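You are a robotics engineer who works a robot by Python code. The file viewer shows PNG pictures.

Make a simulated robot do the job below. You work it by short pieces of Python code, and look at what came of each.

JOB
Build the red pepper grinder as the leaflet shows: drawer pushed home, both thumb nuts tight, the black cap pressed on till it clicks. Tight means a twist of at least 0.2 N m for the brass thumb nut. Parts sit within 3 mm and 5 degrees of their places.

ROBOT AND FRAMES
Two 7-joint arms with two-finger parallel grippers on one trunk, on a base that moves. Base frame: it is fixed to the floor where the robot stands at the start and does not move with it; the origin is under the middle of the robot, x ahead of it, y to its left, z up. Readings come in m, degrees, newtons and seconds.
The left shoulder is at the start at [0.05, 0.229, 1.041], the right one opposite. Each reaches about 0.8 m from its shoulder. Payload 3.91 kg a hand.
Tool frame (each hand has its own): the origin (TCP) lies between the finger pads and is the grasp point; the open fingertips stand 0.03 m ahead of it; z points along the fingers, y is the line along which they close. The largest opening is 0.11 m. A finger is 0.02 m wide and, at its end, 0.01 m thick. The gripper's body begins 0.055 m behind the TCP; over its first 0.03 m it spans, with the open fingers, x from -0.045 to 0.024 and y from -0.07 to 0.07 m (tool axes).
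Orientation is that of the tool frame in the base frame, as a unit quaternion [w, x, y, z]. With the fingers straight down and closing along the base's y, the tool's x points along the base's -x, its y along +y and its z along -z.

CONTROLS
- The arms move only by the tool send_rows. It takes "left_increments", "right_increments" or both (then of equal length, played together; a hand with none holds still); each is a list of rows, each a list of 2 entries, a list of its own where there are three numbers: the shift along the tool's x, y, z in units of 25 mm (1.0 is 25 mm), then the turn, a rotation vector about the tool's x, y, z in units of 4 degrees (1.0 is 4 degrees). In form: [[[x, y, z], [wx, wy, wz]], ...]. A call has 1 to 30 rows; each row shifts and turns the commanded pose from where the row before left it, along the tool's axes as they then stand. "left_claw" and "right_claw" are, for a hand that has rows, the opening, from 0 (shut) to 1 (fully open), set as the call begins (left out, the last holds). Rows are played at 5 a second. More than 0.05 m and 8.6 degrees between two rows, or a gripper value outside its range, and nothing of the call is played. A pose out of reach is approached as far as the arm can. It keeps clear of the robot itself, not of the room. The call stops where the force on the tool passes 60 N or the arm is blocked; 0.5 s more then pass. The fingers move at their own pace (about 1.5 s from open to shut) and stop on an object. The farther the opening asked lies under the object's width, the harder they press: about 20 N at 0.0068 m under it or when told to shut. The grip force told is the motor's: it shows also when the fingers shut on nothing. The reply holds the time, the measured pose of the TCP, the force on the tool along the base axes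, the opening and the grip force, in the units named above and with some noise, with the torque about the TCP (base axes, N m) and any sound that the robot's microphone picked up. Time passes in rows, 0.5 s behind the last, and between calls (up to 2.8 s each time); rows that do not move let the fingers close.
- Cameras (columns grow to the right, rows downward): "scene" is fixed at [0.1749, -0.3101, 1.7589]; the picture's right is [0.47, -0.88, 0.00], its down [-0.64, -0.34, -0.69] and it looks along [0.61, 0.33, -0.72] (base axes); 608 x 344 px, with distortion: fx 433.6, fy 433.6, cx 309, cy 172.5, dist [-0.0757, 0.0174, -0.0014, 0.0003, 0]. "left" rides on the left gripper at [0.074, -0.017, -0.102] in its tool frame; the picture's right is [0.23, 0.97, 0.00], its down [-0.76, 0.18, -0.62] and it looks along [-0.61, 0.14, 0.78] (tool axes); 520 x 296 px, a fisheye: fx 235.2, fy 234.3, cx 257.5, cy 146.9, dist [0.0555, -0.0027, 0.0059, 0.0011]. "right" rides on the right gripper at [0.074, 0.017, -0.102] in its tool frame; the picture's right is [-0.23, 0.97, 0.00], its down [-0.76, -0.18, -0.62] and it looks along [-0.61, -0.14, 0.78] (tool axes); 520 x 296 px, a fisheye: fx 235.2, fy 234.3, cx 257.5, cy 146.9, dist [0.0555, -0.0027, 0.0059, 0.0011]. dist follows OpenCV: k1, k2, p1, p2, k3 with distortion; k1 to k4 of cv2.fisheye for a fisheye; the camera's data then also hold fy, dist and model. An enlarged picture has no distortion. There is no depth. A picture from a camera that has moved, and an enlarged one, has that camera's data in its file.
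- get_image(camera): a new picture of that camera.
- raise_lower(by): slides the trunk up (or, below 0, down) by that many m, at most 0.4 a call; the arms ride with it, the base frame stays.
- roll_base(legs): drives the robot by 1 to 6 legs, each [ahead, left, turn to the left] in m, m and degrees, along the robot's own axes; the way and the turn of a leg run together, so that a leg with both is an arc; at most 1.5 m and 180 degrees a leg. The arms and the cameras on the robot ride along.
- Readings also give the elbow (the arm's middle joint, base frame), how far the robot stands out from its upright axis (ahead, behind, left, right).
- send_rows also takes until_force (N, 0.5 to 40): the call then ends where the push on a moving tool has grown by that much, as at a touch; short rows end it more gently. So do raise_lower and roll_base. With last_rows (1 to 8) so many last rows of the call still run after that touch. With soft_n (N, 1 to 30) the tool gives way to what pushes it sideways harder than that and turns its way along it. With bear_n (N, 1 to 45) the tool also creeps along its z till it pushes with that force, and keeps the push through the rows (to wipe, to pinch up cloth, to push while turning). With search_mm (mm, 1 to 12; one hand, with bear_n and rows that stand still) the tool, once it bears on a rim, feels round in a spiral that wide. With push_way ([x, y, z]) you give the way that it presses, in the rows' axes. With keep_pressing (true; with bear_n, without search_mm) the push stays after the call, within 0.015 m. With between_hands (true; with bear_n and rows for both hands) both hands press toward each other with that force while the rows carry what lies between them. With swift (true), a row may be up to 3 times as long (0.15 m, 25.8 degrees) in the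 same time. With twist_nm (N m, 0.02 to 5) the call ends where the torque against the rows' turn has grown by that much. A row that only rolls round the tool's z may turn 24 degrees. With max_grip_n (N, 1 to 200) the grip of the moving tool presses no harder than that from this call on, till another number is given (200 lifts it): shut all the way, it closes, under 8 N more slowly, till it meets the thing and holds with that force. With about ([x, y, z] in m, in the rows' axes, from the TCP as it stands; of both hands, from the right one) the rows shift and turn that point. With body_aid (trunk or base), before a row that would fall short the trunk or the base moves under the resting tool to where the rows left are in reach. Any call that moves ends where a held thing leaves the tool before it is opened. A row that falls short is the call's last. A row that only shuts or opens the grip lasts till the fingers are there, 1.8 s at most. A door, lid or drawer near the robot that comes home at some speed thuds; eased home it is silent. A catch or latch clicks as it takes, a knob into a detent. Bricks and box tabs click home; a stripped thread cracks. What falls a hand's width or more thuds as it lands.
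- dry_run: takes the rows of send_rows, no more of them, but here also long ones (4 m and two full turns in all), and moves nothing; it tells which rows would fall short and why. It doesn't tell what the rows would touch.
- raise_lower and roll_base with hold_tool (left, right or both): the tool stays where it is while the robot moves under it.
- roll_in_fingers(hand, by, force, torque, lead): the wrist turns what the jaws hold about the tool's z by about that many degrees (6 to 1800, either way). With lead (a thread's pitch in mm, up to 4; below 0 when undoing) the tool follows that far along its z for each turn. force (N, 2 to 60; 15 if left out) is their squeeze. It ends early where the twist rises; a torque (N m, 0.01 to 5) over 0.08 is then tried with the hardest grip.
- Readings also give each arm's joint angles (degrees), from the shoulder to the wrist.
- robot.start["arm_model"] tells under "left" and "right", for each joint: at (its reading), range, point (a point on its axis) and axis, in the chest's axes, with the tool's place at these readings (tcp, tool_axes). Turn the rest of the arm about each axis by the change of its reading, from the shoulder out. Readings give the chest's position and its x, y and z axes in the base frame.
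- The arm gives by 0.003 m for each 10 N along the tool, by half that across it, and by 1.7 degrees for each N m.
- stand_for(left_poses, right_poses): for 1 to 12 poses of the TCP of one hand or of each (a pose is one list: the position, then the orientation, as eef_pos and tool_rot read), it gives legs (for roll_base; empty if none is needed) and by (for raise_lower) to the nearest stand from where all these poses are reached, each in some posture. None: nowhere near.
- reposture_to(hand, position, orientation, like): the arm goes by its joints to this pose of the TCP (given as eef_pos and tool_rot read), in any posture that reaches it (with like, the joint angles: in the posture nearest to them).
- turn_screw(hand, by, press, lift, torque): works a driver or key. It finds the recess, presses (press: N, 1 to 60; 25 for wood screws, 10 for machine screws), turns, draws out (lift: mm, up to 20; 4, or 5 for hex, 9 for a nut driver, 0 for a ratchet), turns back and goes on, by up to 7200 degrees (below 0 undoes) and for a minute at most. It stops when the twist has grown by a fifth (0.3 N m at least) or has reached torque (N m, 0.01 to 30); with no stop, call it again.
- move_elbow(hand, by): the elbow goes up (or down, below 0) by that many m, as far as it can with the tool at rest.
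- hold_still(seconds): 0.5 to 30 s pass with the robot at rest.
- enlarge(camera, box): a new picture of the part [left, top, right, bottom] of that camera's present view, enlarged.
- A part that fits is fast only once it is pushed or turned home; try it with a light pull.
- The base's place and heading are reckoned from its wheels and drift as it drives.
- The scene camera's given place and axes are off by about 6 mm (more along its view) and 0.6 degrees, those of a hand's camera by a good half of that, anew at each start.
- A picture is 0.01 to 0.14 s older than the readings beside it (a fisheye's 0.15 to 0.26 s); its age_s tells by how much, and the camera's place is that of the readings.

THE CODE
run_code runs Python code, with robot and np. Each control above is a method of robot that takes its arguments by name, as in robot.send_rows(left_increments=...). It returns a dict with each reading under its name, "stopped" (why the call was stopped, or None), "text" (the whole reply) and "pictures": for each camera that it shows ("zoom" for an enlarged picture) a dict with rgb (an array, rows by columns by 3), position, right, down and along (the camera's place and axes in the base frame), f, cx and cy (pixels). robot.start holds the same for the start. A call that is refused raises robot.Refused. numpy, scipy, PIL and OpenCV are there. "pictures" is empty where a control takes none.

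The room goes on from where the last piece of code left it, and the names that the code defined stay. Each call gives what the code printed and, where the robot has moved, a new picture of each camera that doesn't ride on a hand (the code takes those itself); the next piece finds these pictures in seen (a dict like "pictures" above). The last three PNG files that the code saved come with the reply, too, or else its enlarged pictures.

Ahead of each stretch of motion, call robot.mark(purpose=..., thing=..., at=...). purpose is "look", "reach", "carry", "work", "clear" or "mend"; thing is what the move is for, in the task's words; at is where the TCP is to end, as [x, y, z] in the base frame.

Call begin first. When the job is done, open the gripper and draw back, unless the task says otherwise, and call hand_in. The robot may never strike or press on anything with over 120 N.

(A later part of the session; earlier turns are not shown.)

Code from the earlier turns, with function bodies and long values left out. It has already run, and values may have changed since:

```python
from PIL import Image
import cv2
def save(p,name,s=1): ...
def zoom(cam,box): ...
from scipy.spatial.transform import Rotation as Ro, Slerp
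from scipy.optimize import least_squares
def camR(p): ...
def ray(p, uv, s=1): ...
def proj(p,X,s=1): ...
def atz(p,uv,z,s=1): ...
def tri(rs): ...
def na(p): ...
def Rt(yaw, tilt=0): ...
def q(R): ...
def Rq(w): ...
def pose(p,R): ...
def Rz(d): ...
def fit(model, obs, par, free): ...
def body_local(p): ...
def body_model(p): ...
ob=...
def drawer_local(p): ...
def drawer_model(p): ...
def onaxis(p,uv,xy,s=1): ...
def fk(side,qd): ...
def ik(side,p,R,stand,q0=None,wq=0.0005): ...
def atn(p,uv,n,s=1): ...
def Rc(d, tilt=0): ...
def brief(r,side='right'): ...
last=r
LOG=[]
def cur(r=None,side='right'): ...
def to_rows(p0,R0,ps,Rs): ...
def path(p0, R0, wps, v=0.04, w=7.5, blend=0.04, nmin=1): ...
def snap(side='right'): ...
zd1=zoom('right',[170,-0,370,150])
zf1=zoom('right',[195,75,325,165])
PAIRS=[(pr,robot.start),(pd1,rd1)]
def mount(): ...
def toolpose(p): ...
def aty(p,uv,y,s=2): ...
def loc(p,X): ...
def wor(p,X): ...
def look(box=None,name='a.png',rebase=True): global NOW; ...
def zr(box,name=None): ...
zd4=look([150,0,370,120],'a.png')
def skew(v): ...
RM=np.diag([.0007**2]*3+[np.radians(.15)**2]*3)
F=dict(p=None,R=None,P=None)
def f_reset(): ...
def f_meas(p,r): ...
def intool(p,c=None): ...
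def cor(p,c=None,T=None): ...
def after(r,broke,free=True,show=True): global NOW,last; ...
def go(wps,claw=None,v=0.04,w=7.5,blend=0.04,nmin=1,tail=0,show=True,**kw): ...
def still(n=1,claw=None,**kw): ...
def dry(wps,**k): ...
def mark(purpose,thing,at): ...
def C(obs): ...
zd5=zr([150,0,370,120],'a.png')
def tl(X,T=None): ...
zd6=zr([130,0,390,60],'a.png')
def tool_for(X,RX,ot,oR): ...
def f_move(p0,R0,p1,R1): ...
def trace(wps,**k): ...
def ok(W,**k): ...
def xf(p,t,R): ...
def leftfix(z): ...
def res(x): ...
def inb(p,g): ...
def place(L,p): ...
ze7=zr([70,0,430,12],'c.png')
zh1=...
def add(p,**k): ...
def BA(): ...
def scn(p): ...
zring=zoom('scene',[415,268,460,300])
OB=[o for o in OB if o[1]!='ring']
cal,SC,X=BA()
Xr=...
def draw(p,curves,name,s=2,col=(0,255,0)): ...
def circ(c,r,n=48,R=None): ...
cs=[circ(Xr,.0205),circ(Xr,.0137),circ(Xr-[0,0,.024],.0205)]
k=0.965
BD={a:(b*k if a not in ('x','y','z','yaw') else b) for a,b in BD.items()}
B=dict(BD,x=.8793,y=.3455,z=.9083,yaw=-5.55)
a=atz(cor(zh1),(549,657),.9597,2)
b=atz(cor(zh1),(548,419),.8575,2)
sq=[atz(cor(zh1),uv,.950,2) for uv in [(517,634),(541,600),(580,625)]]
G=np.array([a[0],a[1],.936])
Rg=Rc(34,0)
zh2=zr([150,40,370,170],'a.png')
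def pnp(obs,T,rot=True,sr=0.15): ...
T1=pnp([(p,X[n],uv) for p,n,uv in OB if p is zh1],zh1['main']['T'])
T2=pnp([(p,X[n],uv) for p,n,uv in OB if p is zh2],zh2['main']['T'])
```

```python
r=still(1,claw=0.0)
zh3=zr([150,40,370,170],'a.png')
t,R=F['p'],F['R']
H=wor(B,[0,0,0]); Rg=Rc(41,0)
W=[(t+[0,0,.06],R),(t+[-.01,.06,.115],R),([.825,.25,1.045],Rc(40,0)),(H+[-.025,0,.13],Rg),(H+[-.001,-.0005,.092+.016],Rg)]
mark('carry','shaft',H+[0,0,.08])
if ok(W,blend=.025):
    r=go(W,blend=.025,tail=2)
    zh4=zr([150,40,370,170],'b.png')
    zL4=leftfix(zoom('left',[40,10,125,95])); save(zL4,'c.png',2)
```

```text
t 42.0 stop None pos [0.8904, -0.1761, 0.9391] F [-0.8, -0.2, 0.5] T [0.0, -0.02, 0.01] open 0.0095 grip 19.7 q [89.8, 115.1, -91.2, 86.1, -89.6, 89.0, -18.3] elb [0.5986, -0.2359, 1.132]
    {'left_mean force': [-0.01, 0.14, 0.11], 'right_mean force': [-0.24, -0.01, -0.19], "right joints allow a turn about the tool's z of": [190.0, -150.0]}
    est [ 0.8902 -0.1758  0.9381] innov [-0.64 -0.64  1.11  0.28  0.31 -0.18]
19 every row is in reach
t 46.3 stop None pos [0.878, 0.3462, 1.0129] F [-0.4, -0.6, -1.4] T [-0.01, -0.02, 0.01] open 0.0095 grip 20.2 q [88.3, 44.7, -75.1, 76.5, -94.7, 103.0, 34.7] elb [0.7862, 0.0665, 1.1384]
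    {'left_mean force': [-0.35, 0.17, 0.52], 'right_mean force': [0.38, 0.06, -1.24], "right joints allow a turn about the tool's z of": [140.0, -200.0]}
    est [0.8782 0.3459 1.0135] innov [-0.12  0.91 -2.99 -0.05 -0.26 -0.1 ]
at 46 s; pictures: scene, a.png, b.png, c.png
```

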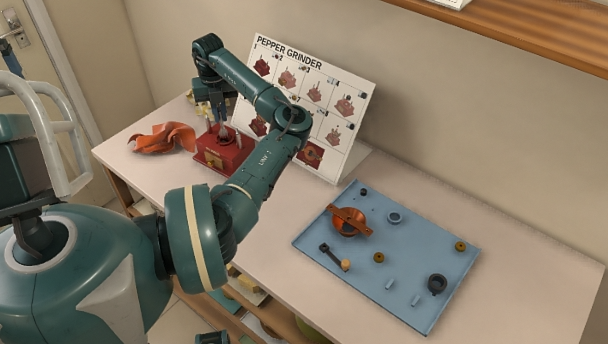

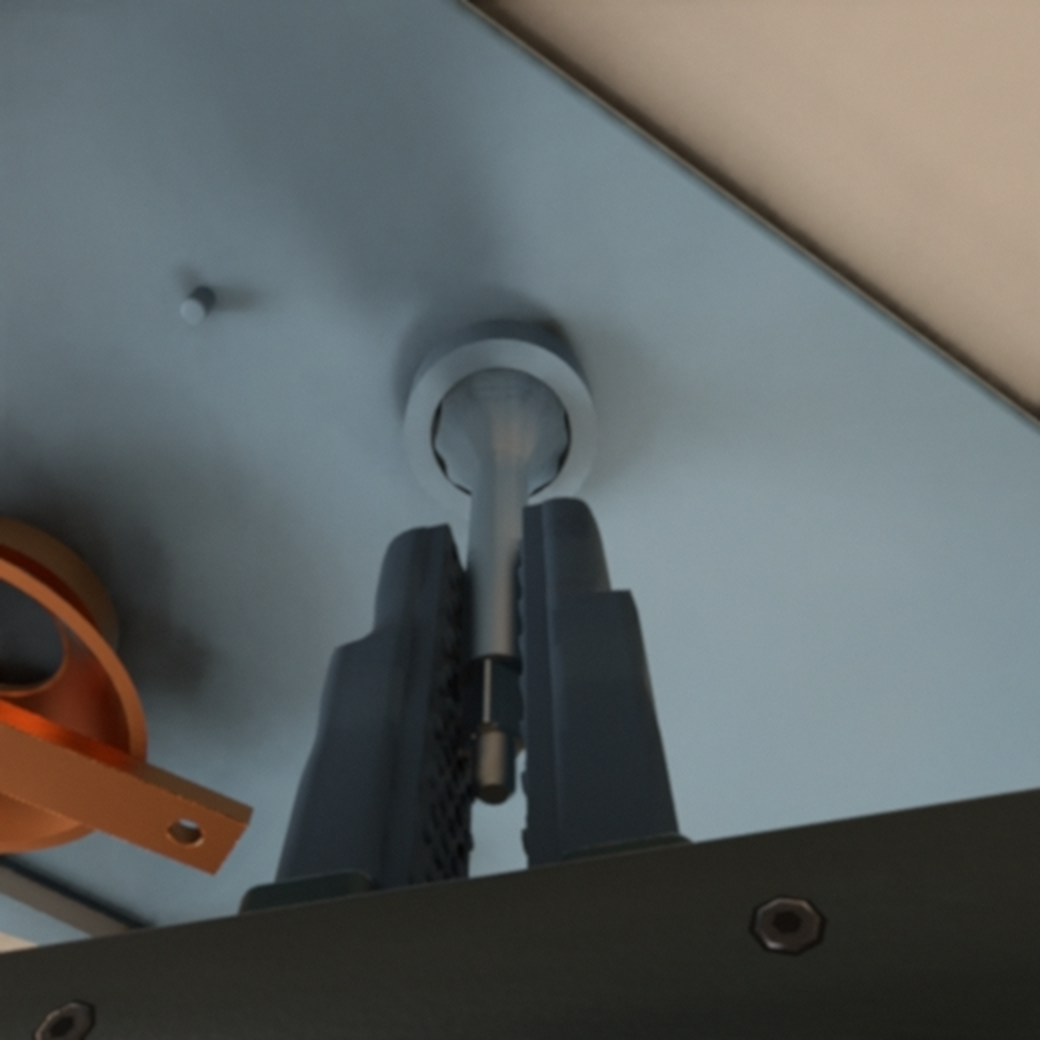

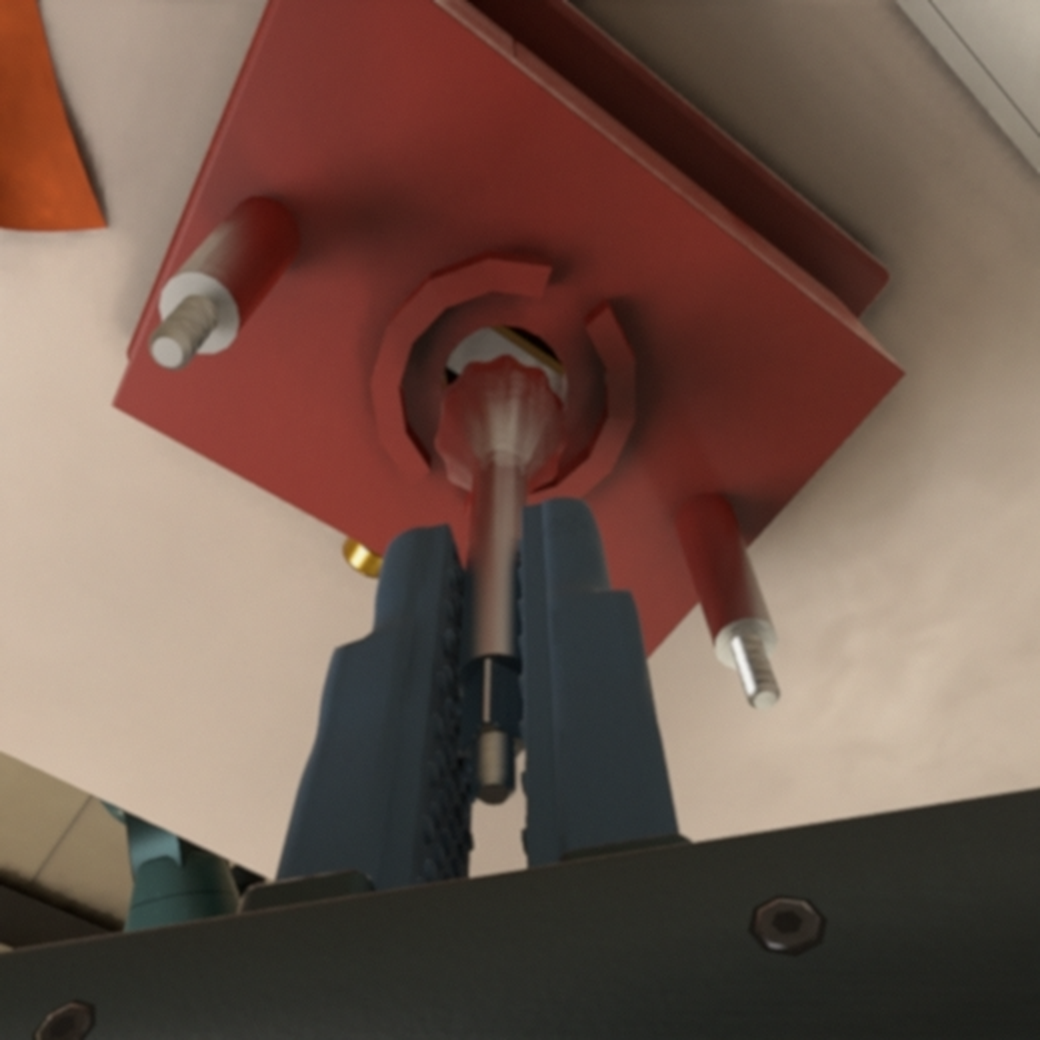

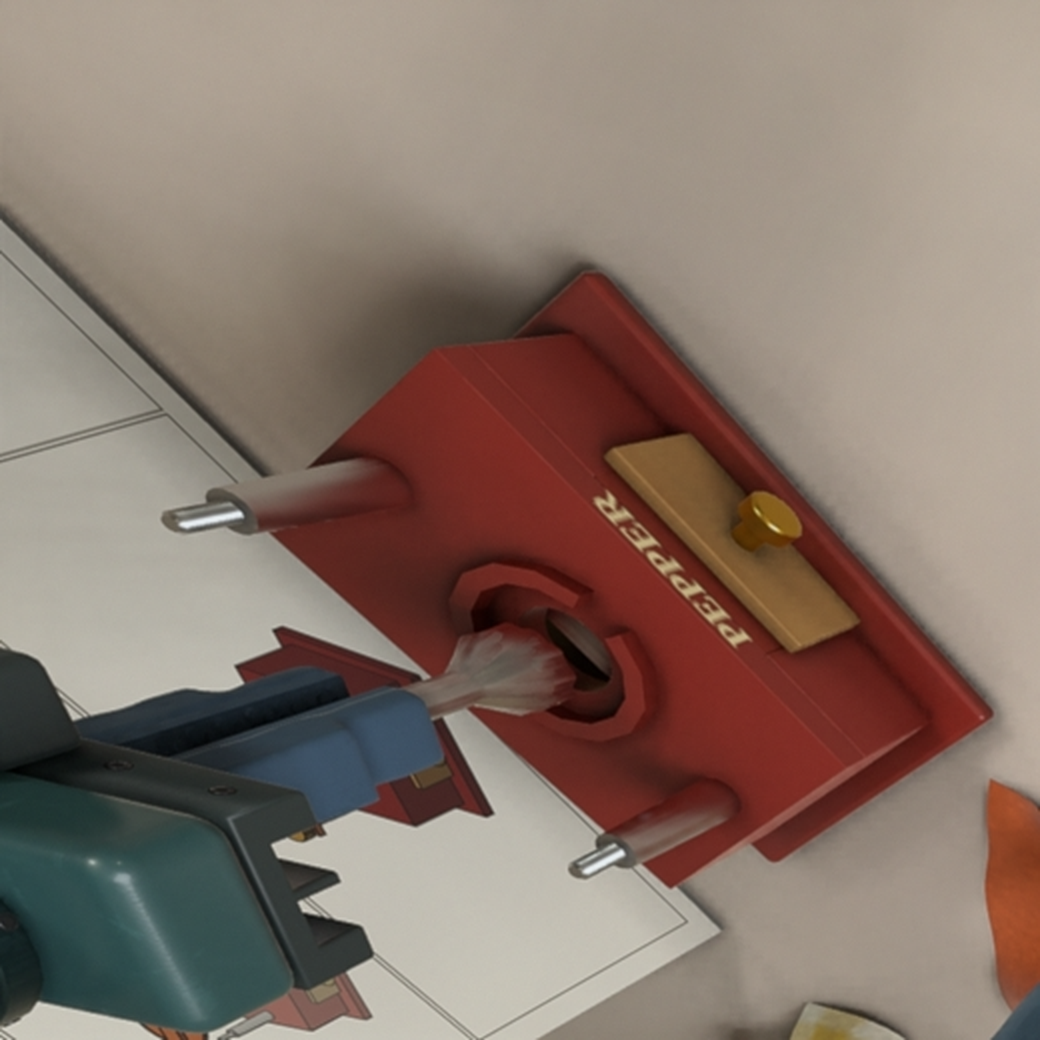

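```python
pts4=dict(FL=(113,404),BR=(905,373),TL=(167,352),SL=(200,312),TR=(764,699),SR=(745,645),gblo=(553,266),gbli=(541,297),gbro=(608,309),gbri=(585,330))
add(zh4,**pts4)
for p,s,n,uv in ob:
    if n in ('BR','TL','TR','SR','gblo','gbli','gbro','gbri'): OB.append((p,n,np.array(uv,float)))
add(ze7,gbri=(436,289),gbro=(436,247),gblo=(365,279),gbli=(378,312))
CAL,SC,X=BA()
print(np.linalg.norm(X['hL']-X['hR']),np.linalg.norm(X['FL']-X['FR']),np.linalg.norm(X['SL']-X['SR']))
```

```text
cal [ 0.7176  2.2898 -1.6696  0.3201 -0.2061  0.1777] scene [  6.4301   9.0717 -11.9353  -0.2718   0.136    0.0864] [9.7355 0.6912] rms 0.7081403246166327
[[-0.69  0.47  0.36  0.2   0.09 -0.06]
 [ 0.57  0.81 -0.01 -0.06 -0.07  0.21]
 [ 0.76 -1.18  0.7   0.01  0.01 -0.2 ]
 [-0.41 -0.09 -0.1  -0.    0.01 -0.01]
 [ 0.35 -0.28 -0.72 -0.04 -0.02 -0.1 ]
 [ 0.   -0.37 -0.24 -0.02 -0.05  0.04]
 [ 0.76  0.23  0.4  -0.05 -0.04  0.06]
 [-1.1   0.51 -0.54 -0.05 -0.03 -0.06]
 [-0.72 -0.14  0.03 -0.1   0.01 -0.03]
 [ 0.34 -0.1   0.17  0.11  0.11  0.07]]
cal sd [0.3763 0.2578 0.4982 0.0835 0.0911 0.0754]
BL [0.9369 0.4111 0.907 ]
BR [0.9224 0.272  0.9076]
C [0.8791 0.3456 0.9083]
FL [0.8367 0.4202 0.9078]
FR [0.8228 0.2815 0.9083]
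OTL [0.8325 0.3806 0.8848]
OTR [0.8273 0.3214 0.8841]
SL [0.8852 0.4018 0.9599]
SR [0.8739 0.2901 0.9599]
TL [0.8851 0.4017 0.9781]
TR [0.8744 0.2903 0.9778]
cap [ 0.9332 -0.0686  0.8623]
crank [ 0.7217 -0.0559  0.8591]
gbli [0.9015 0.3493 0.9149]
gblo [0.9073 0.3501 0.9146]
gbri [0.9003 0.3384 0.9153]
gbro [0.9058 0.3364 0.9152]
gflb [0.8533 0.3554 0.908 ]
gfli [0.8588 0.3537 0.9143]
gfrb [0.8517 0.3418 0.9084]
gfri [0.8567 0.3426 0.9155]
hC [ 0.8045 -0.0822  0.8898]
hL [ 0.8165 -0.0273  0.8894]
hR [ 0.7925 -0.1368  0.8896]
holder [ 0.8903 -0.1749  0.8573]
nutA [ 0.7568 -0.1851  0.8607]
nutB [ 0.8807 -0.3517  0.8601]
peg1 [ 0.9024 -0.055   0.8529]
peg2 [ 0.8909 -0.1138  0.8535]
tip [ 0.89   -0.1751  0.9595]
0.1121164047789641 0.1393549004987208 0.11225171188914829
at 46 s; pictures: none, as the robot has not moved
```

```python
BD.update(w=.0697,d=.0499,py=.0561,sh=.052,st=.070,ch=.007,gox=.0270,goy=.0068,gix=.0218,giy=.0055)
B=dict(BD,x=.8795,y=.3459,z=.9079,yaw=-5.65); BL_=body_local(BD)
def bodyT(z,pts,**k):
    T=pnp([(z,wor(B,BL_[n] if isinstance(n,str) else n),np.array(uv)) for n,uv in (pts.items() if isinstance(pts,dict) else pts)],z['main']['T'],**k); return T
T4=bodyT(zh4,pts4)
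T3=pnp([(zh3,X['holder'],(500,434)),(zh3,X['peg2'],(193,311)),(zh3,X['hR'],(185,831)),(zh3,X['tip'],(494,793))],zh3['main']['T'])
foot=tl(X['holder']-[0,0,.011],T3); tip=tl(X['tip'],T3); print(foot,tip)
f=loc(B,T4[0]+T4[1].apply(foot)); tp=loc(B,T4[0]+T4[1].apply(tip)); print(f*1000,tp*1000)
def setT(T): F['p'],F['R']=np.array(T[0]),T[1]; F['P']=np.diag([.0003**2]*3+[np.radians(.08)**2]*3)
def align(a,b):
    a=a/np.linalg.norm(a); b=np.array(b,float); v=np.cross(a,b); return Ro.from_rotvec(v/np.linalg.norm(v)*np.arctan2(np.linalg.norm(v),a@b))
setT(T4); H=wor(B,[0,0,0])
Rn=align(T4[1].apply(tip-foot),[0,0,1])*T4[1]
W=[(H+[0,0,.006]-Rn.apply(foot),Rn),(H+[0,0,-.016]-Rn.apply(foot),Rn)]
if np.linalg.norm(f[:2])<.004:
    r=go(W,v=.003,blend=0.001,until_force=3)
    print(loc(B,F['p']+F['R'].apply(foot))*1000)
    zh5=zr([150,40,370,170],'b.png')
    zL5=leftfix(zoom('left',[40,10,125,95])); save(zL5,'c.png',2)
```

```text
pnp [ 0.32 -0.09  0.44  0.09  0.06  0.04] rms 1.15
pnp [-0.12  0.39  0.87 -0.05  0.13  0.07] rms 0.43
[ 0.0009 -0.0001  0.0926] [-0.0001 -0.0003 -0.0206]
[-0.2078  0.628  13.3683] [ -1.2619  -0.1123 126.5702]
t 49.2 stop None pos [0.8795, 0.3458, 0.9889] F [-1.2, -0.2, -0.1] T [0.01, 0.01, 0.0] open 0.0095 grip 19.9 q [85.7, 44.9, -75.7, 76.5, -95.4, 100.5, 34.3] elb [0.7867, 0.0658, 1.1285]
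    {"right joints allow a turn about the tool's z of": [140.0, -200.0]}
    est [0.8794 0.3456 0.9854] innov [-0.77 -0.16  3.66 -0.02 -0.    0.02]
[ -0.1794  -0.0659 -15.1391]
at 49 s; pictures: scene, b.png, c.png
```

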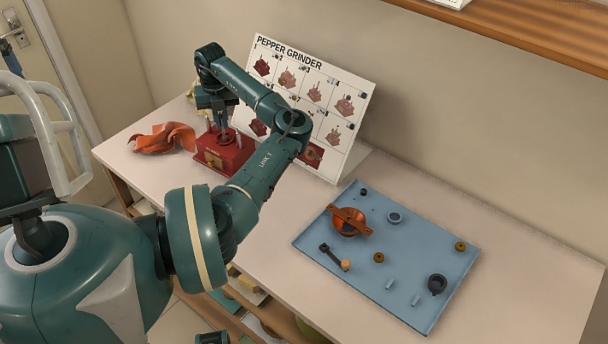

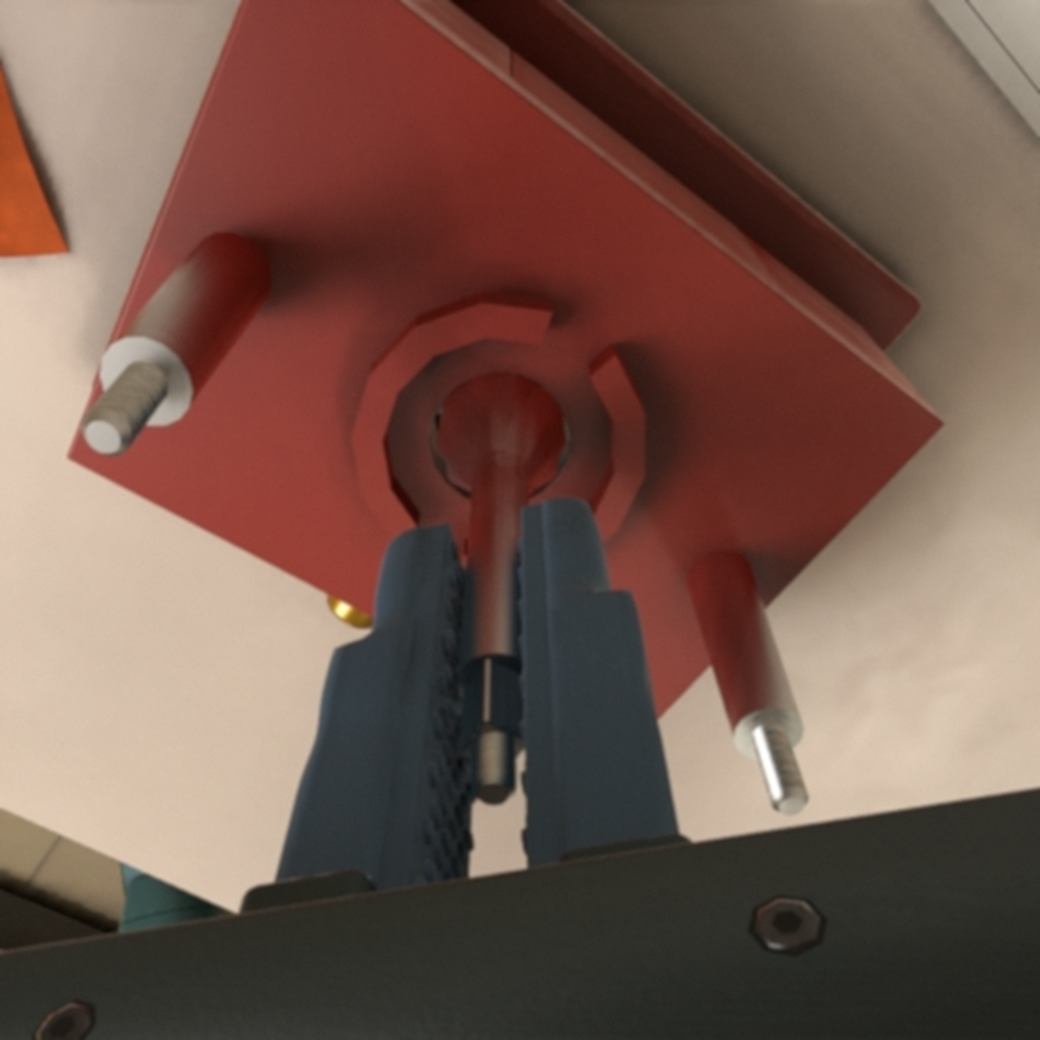

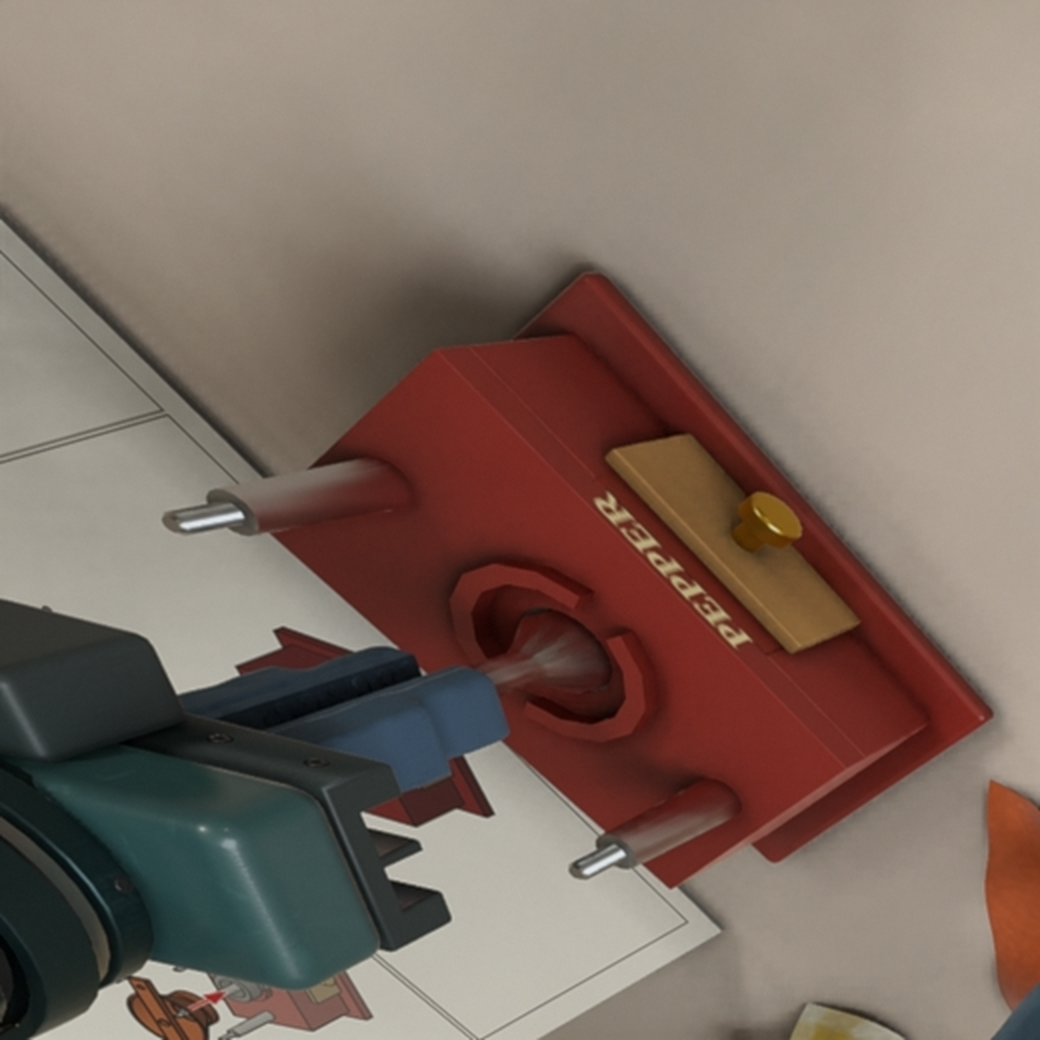

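```python
T5=bodyT(zh5,dict(FL=(67,457),BR=(943,424),TL=(102,435),SL=(146,381),TR=(791,803),SR=(768,734),gblo=(554,311),gbro=(616,356)))
print(loc(B,T5[0]+T5[1].apply(foot))*1000,loc(B,T5[0]+T5[1].apply(tip))*1000)
mark('work','shaft',F['p'])
r=go([(F['p']+[0,0,-.003],F['R'])],v=.0015,tail=2,until_force=4)
zh6=zr([150,40,370,170],'b.png')
```

```text
pnp [ 0.63  0.15  2.08  0.01  0.02 -0.02] rms 0.96
[  0.4048   0.1592 -13.0559] [  0.4451   0.1503 100.1533]
t 50.5 stop stopped in row 4 (right hand): the force on the tool changed by as much as was asked; the commanded pose now lies on the row's line, as far along as the tool got pos [0.88, 0.3456, 0.9889] F [-1.9, -1.0, 0.6] T [-0.02, 0.1, 0.01] open 0.0095 grip 19.8 q [85.6, 44.9, -75.6, 76.2, -95.2, 100.5, 33.9] elb [0.7867, 0.0658, 1.1285]
    {"right joints allow a turn about the tool's z of": [140.0, -200.0], 'stopped in row 4 (right hand)': "the force on the tool changed by as much as was asked; the commanded pose now lies on the row's line, as far along as the tool got"}
    est [0.8792 0.3453 0.9875] innov [0. 0. 0. 0. 0. 0.]
at 50 s; pictures: scene, b.png
```

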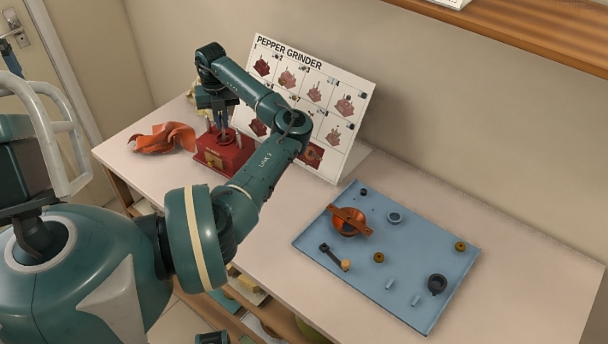

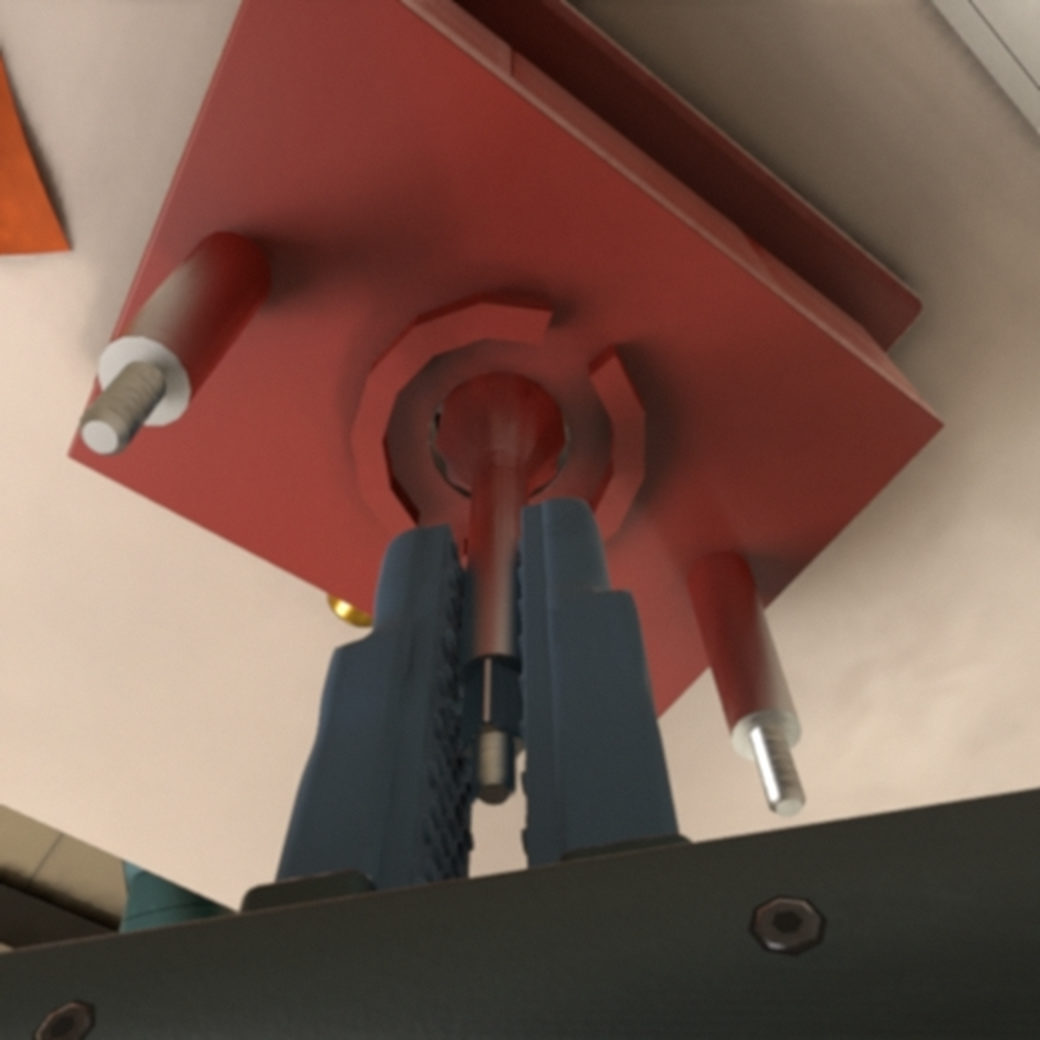

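```python
RG=atz(scn(zring),(615,291),.869,2); lug=[atz(scn(zring),uv,.8465+.0065,2) for uv in [(502,556),(574,575)]]; print(RG,lug,np.linalg.norm(lug[0]-lug[1]))
v=RG-np.mean(lug,0); ry=np.degrees(np.arctan2(v[1],v[0])); print(ry,np.linalg.norm(v[:2]))
t,R=F['p'],F['R']
mark('clear','shaft',t+[0,0,.07])
r=still(1,claw=0.3)
zh7=zr([150,40,370,170],'a.png')
Rg=Rc(ry,30); G=RG+[0,0,-.0092]-Rg.apply([-.003,0,.03])
W=[(t+[0,0,.085],R),([.84,.22,1.07],Rc(33,3)),([.80,-.12,1.02],Rc(8,20)),(G+[0,.01,.085],Rg),(G+[0,0,.045],Rg)]
mark('reach','grinding ring',G)
if ok(W,blend=.025):
    r=go(W,blend=.025,claw=.55,tail=2)
    zg1=zr([170,40,350,190],'b.png')
    z=zoom('scene',[185,100,265,160]); save(z,'c.png',2)
```

```text
[ 0.7521 -0.3306  0.869 ] [array([ 0.7256, -0.3296,  0.853 ]), array([ 0.7272, -0.3371,  0.853 ])] 0.007651737313728584
6.144683193990879 0.025839314407902703
t 51.2 stop None pos [0.8813, 0.346, 0.9878] F [1.1, 0.6, -0.2] T [-0.01, -0.05, -0.01] open 0.0326 grip 0.1 q [85.6, 44.7, -75.6, 75.8, -95.2, 100.6, 33.7] elb [0.7846, 0.0673, 1.1263]
    {'left_mean force': [-0.42, -0.25, -0.39], 'right_mean force': [-0.37, -0.22, 0.29], "right joints allow a turn about the tool's z of": [140.0, -200.0]}
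    est [0.8799 0.3454 0.9878] innov [ 1.4   0.27  0.41  0.02  0.16 -0.06]
23 right hand would fall short: row 19, 20, 21, 22, 23 (row 19: joint 2, 6 at its end (1 is at the shoulder); short by 0.03 m and 2.0 degrees; another posture of the arm reaches the last pose; with body_aid the robot looks for a place from which the rows are in reach)
at 51 s; pictures: scene, a.png
```

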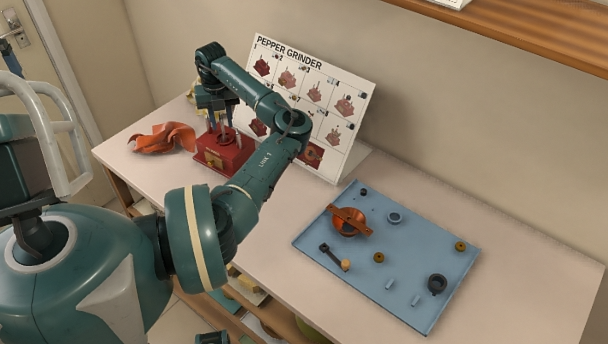

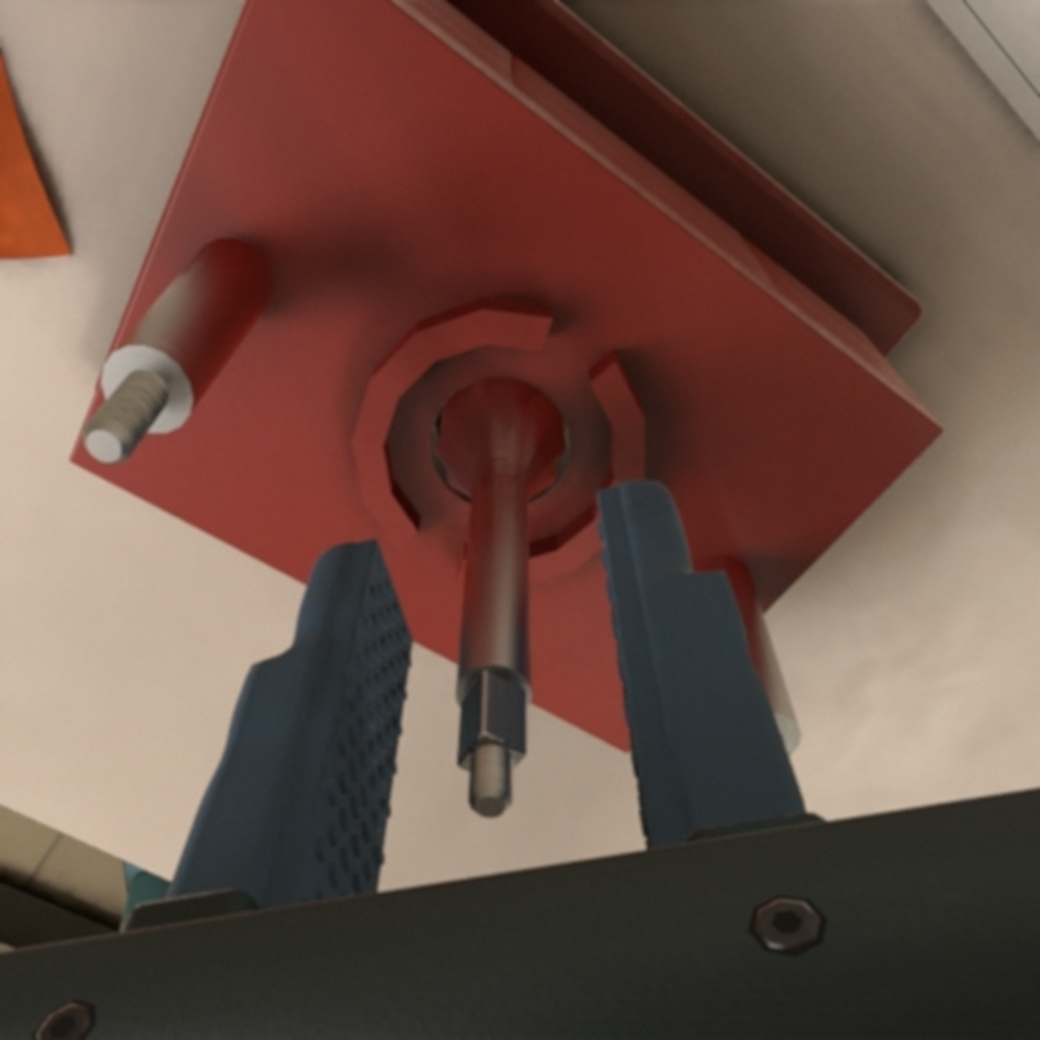

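```python
print(atz(intool(zh7),(500,875),-.055,2),atz(intool(zh7),(1000,796),-.055,2))
def ringplan(d,tilt,x0=0.):
    Rg=Rc(d,tilt); G=RG+[0,0,-.009]-Rg.apply([x0,0,.03])
    return G,Rg,[(t+[0,0,.085],R),([.84,.22,1.07],Rc(41+(d-41)*.2,3)),([.81,-.12,1.0],Rc(41+(d-41)*.8,tilt*.6)),(G+[0,.01,.075],Rg),(G+[0,0,.04],Rg)]
for d,tilt in [(ry,22),(ry,18),(ry+12,22),(ry+90,25)]:
    G,Rg,W=ringplan(d,tilt); print(d,tilt); ok(W+[(G,Rg),(G+[0,0,.06],Rg)],blend=0)
```

```text
[ 0.0229  0.0063 -0.055 ] [ 0.0228  0.0412 -0.055 ]
6.144683193990879 22
25 right hand would fall short: row 20, 21, 22 (row 20: joint 2, 6 at its end (1 is at the shoulder); short by 0.036 m and 2.0 degrees; another posture of the arm reaches the last pose; with body_aid the robot looks for a place from which the rows are in reach)
6.144683193990879 18
25 right hand would fall short: row 21, 22 (row 21: joint 2, 6 at its end (1 is at the shoulder); short by 0.021 m and 1.0 degrees; another posture of the arm reaches the last pose; with body_aid the robot looks for a place from which the rows are in reach)
18.14468319399088 22
25 right hand would fall short: row 21, 22 (row 21: joint 2, 6 at its end (1 is at the shoulder); short by 0.032 m and 1.0 degrees; another posture of the arm reaches the last pose; with body_aid the robot looks for a place from which the rows are in reach)
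96.14468319399089 25
26 every row is in reach
at 51 s; pictures: scene
```

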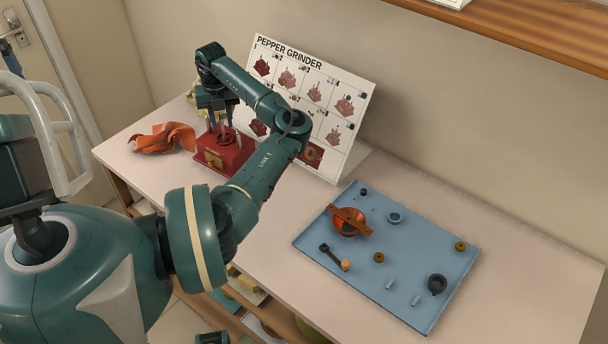

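```python
G,Rg,W=ringplan(ry+90,25,-.001)
mark('reach','grinding ring',G)
if ok(W,blend=.025):
    r=go(W,blend=.025,claw=.55,tail=2)
    zg1=zr([170,40,350,190],'b.png')
    z=zoom('scene',[185,100,265,160]); save(z,'c.png',2); zs_sh=z
```

```text
23 every row is in reach
t 56.4 stop None pos [0.7573, -0.3447, 0.9288] F [0.7, 0.2, 0.6] T [-0.04, 0.02, 0.03] open 0.0604 grip 0.1 q [92.3, 130.7, -97.5, 56.4, -67.6, 98.8, -125.4] elb [0.5161, -0.2592, 1.1299]
    {'left_mean force': [0.07, -0.06, -0.05], 'right_mean force': [-0.03, -0.34, -0.03], "right joints allow a turn about the tool's z of": [340.0, -50.0]}
    est [ 0.7566 -0.3445  0.9283] innov [ 3.32 -2.3   0.7  -0.02 -0.28  0.01]
at 56 s; pictures: scene, b.png, c.png
```

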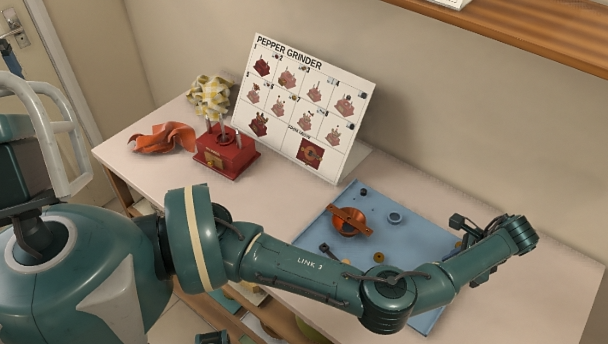

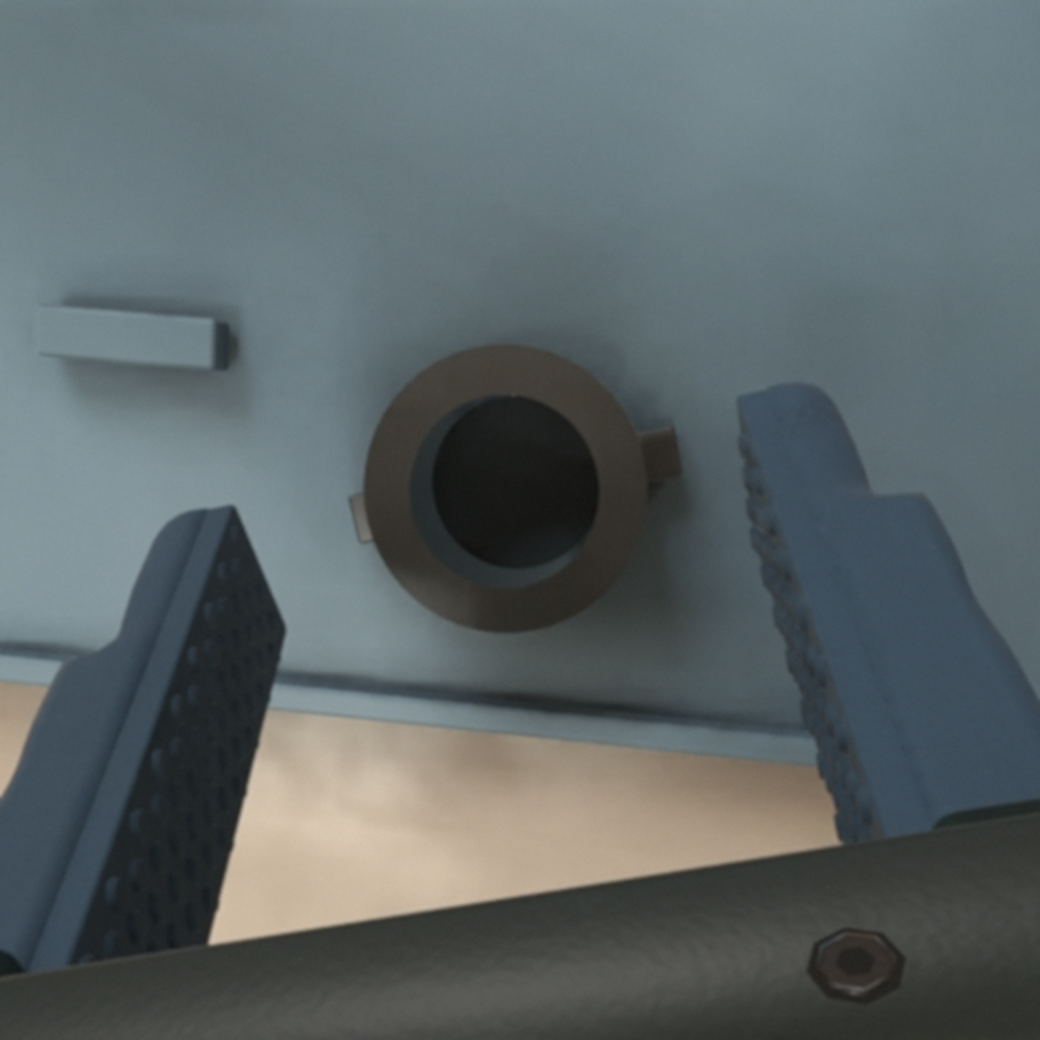

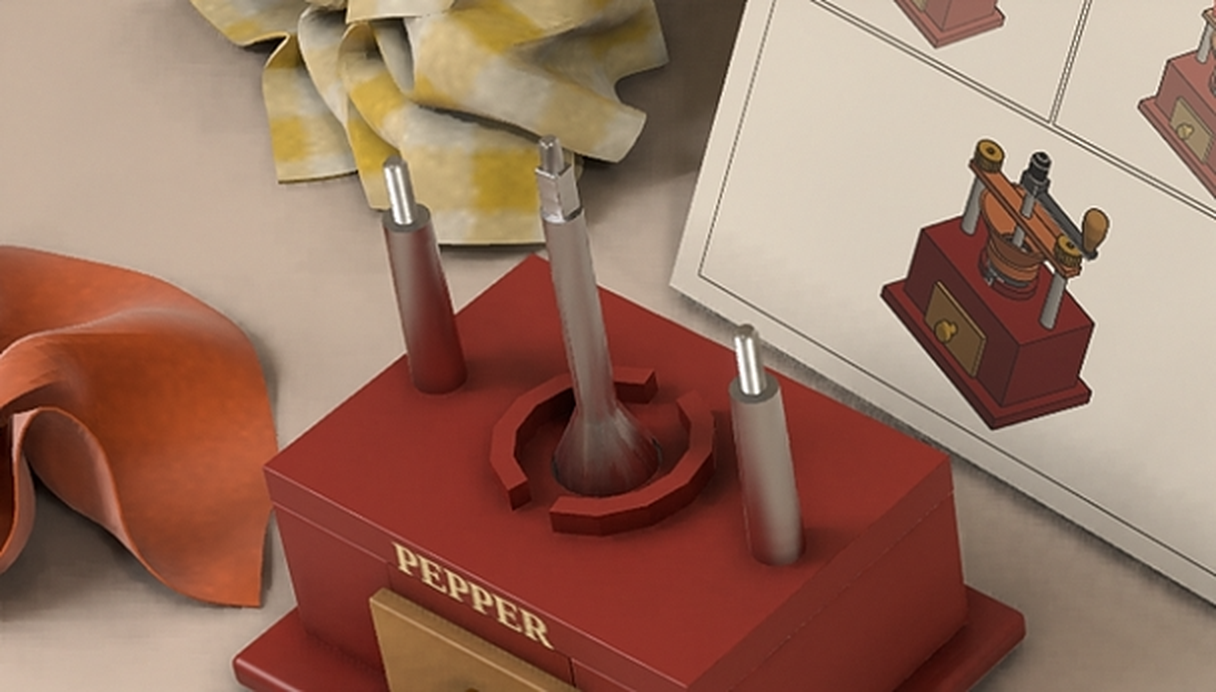

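```python
from scipy.ndimage import map_coordinates, gaussian_filter
def edges(p,curve,rng=5):
    # nearest strong colour edge along the normal of a projected closed curve (pixels of the raw picture)
    im=gaussian_filter(np.asarray(p['rgb']).astype(float),(.7,.7,0)); u=proj(p,curve); tg=np.roll(u,-1,0)-np.roll(u,1,0); n=np.c_[tg[:,1],-tg[:,0]]; n/=np.linalg.norm(n,axis=1)[:,None]
    s=np.arange(-rng,rng+.01,.1); pts=u[:,None,:]+s[None,:,None]*n[:,None,:]
    prof=np.stack([map_coordinates(im[...,c],[pts[...,1],pts[...,0]],order=3,mode='nearest') for c in range(3)],-1)
    g=np.linalg.norm(np.gradient(prof,axis=1),axis=2); k=g.argmax(1); good=(k>1)&(k<len(s)-2)&(g.max(1)>.15)
    return pts[np.arange(len(u)),k],good
def fitcirc(p,c,r,free='r',rng=5,arc=None):
    c=np.array(c,float)
    for it in range(3):
        e,g=edges(p,circ(c,r,72),rng if it==0 else 2.5)
        if arc is not None: g&=np.abs((np.arange(72)*5-arc[0]+180)%360-180)<=arc[1]
        rs=[ray(p,u) for u in e[g]]; o=rs[0][0]; D=np.array([d for _,d in rs])
        def res(x):
            z_,rr=(c[2],x[2]) if free=='r' else (x[2],r) if free=='z' else (c[2],r)
            Pp=o+D*((z_-o[2])/D[:,2])[:,None]; return (np.linalg.norm(Pp[:,:2]-x[:2],axis=1)-rr)*1000
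        s=least_squares(res,[c[0],c[1]]+([r] if free=='r' else [c[2]] if free=='z' else []),x_scale=1e-3,loss='cauchy',f_scale=.4 if it==0 else .1)
        c[:2]=s.x[:2]
        if free=='r': r=s.x[2]
        if free=='z': c[2]=s.x[2]
    print('circle',c,'r mm',round(r*1000,2),'n',g.sum(),'med',np.median(np.abs(s.fun)).round(3)); return c,r
pz=cor(zg1); c0=atz(pz,(506,489),.869,2)
c1,rr=fitcirc(pz,c0,.021); c2,rs_=fitcirc(scn(zring),RG,.021); fitcirc(scn(zring),RG,.014)
lg=[atz(pz,uv,.853,2) for uv in [(348,497),(359,545),(675,425),(684,474)]]; v=lg[2]+lg[3]-lg[0]-lg[1]; ry=np.degrees(np.arctan2(v[1],v[0])); print(ry,np.linalg.norm(lg[0]-lg[1]),np.linalg.norm(lg[2]-lg[3]))
Rg=Rc(ry+90,25); G=c1+[0,0,-.009]-Rg.apply([-.001,0,.03]); print(G-F['p'])
if abs(rr-rs_)<.0005:
    r=go([(G+[0,0,.022],Rg),(G,Rg)],v=.01,blend=.004,tail=2,until_force=3)
    zg2=zr([170,40,350,190],'b.png')
```

```text
circle [ 0.7533 -0.3305  0.869 ] r mm 21.34 n 72 med 0.028
circle [ 0.7522 -0.3304  0.869 ] r mm 21.28 n 72 med 0.02
circle [ 0.7522 -0.3303  0.869 ] r mm 14.24 n 72 med 0.021
6.627072236112989 0.008042315071656174 0.007813425995618612
[-0.0019  0.0023 -0.0407]
t 58.8 stop None pos [0.7522, -0.3409, 0.8888] F [-0.3, -0.3, -0.5] T [0.01, -0.01, 0.0] open 0.0604 grip 0.1 q [96.4, 131.3, -104.1, 57.0, -68.4, 94.7, -127.1] elb [0.5135, -0.2551, 1.1132]
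    {'left_mean force': [-0.05, 0.06, 0.1], 'right_mean force': [-0.26, 0.39, 0.55], "right joints allow a turn about the tool's z of": [340.0, -40.0]}
    est [ 0.7531 -0.3417  0.8883] innov [-2.97  0.86  1.22 -0.04 -0.31 -0.03]
at 59 s; pictures: scene, b.png
```

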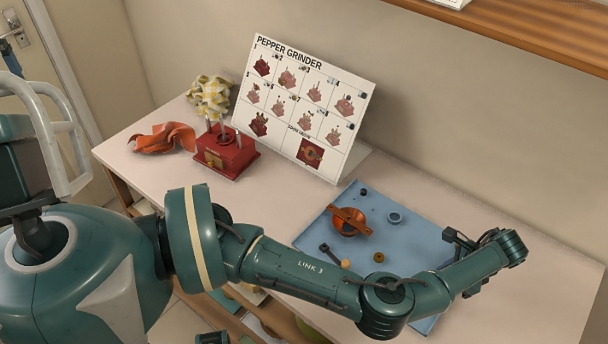

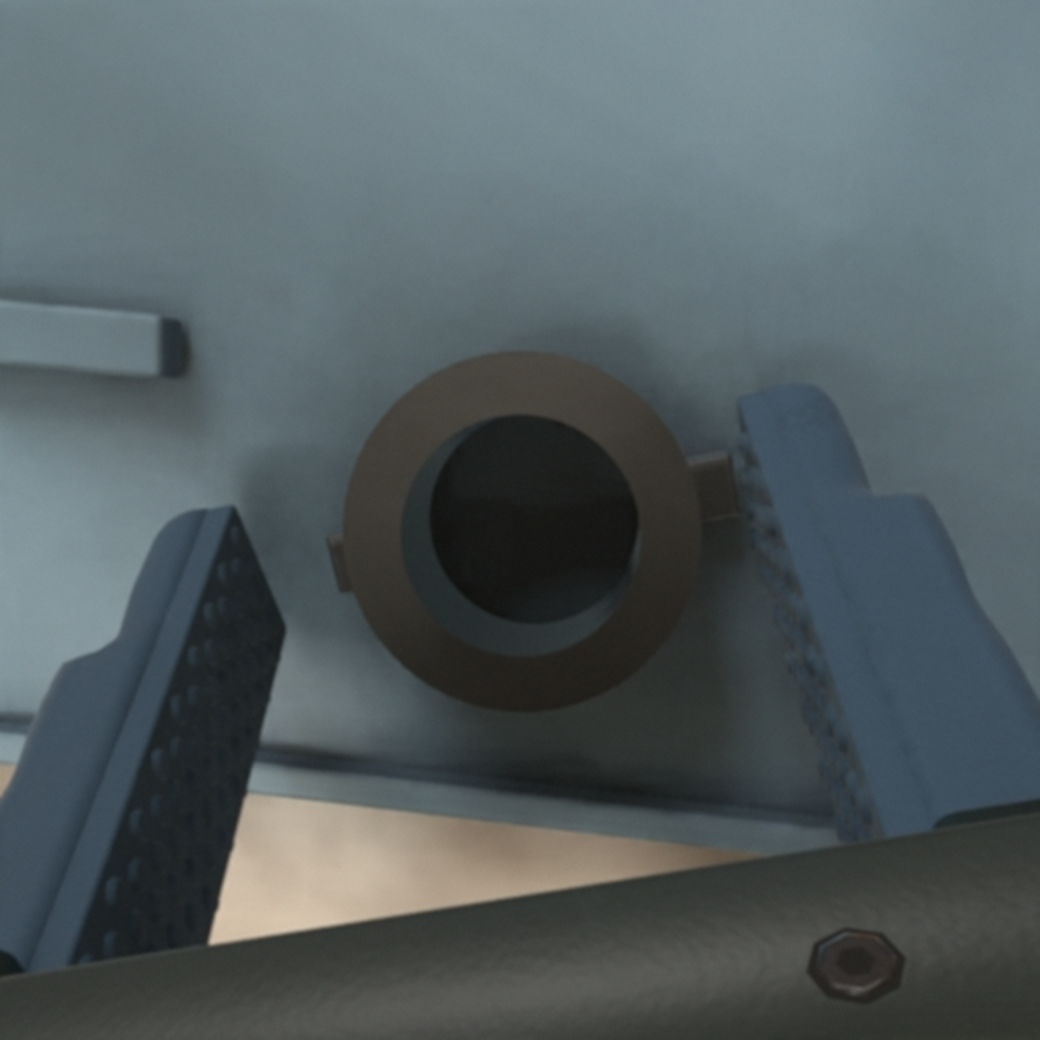

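```python
pz=cor(zg2); c1,_=fitcirc(pz,atz(pz,(521,532),.869,2),.0213,'z')
print(tl(c1)*1000,tl(c1-[0,0,.009])*1000)
print('lowest finger corner over ring bottom',(F['p']+F['R'].apply([-.0097,0,.03]))[2]-(c1[2]-.0225))
fitcirc(scn(zring),c2-[0,0,.0225],.02128,'z',arc=(180,80))
lg=[atz(pz,uv,c1[2]-.016,2) for uv in [(326,539),(339,593),(729,450),(743,514)]]; v=lg[2]+lg[3]-lg[0]-lg[1]; print(np.degrees(np.arctan2(v[1],v[0])))
```

```text
circle [ 0.7551 -0.3305  0.8688] r mm 21.3 n 72 med 0.028
[ 1.6237  3.281  22.2291] [-2.176   3.2621 30.3877]
lowest finger corner over ring bottom 0.01066807267456249
circle [ 0.7605 -0.331   0.8328] r mm 21.28 n 29 med 0.145
6.755178830703234
at 59 s; pictures: none, as the robot has not moved
```

```python
def f_move(p0,R0,p1,R1):
    if F['p'] is None: return
    d=F['R'].apply(R0.inv().apply(np.array(p1)-p0)); F['p']=F['p']+d; F['R']=F['R']*R0.inv()*R1
    J=np.eye(6); J[:3,3:]=-skew(d); L=np.linalg.norm(d); F['L']=L
    F['P']=J@F['P']@J.T+np.diag([(.0001+.0005*L)**2]*3+[np.radians(.01+.05*L)**2]*3)
def after(r,broke,free=True,show=True):
    global last,NOW,RM
    last=r; LOG.append(r); NOW=snap(); PAIRS.append((NOW,r))
    if broke: f_reset()
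    fast=F.get('L',0)>.1; F['L']=0
    RM=np.diag([(.0025 if fast else .001)**2]*3+[np.radians(.25 if fast else .17)**2]*3)
    loaded=np.linalg.norm(r['right_contact_force'])>3.5
    a,Ra=toolpose(NOW); b,Rb_=cur(r); raw=((a+b)/2,Ro.concatenate([Ra,Rb_]).mean())
    if F['p'] is None or not loaded: y=f_meas(NOW,r); NOW['T']=raw if fast else (F['p'],F['R'])
    else: NOW['T']=raw; y=np.r_[(raw[0]-F['p'])*1000,(raw[1]*F['R'].inv()).as_rotvec(degrees=True)]
    if show: brief(r); print('    est',F['p'],'innov',y.round(2))
    return r
F['p']=F['p']+[-.0015,0,0]
r=go([(F['p']+F['R'].apply([0,.003,0])+[0,0,-.0004],F['R'])],v=.002,claw=0.0,tail=4)
zg3=zr([170,40,350,190],'b.png')
pz=cor(zg3); c3,_=fitcirc(pz,F['p']+F['R'].apply([.0016,0,.022]),.0213,'z',rng=8); print(tl(c3)*1000)
```

```text
t 60.8 stop None pos [0.7558, -0.342, 0.8888] F [-1.1, -1.5, 3.3] T [0.05, 0.04, 0.03] open 0.0415 grip 20.1 q [96.7, 130.5, -104.4, 55.8, -68.3, 94.8, -127.4] elb [0.519, -0.2582, 1.1149]
    {'left_mean force': [0.12, 0.09, 0.2], 'right_mean force': [-0.62, -0.46, 2.55], "right joints allow a turn about the tool's z of": [340.0, -40.0]}
    est [ 0.7545 -0.3414  0.8879] innov [ 0.96 -0.58  0.29  0.   -0.2   0.  ]
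circle [ 0.7542 -0.3306  0.8691] r mm 21.3 n 69 med 0.026
[ 2.3232 -0.0689 22.0834]
at 61 s; pictures: scene, b.png
```

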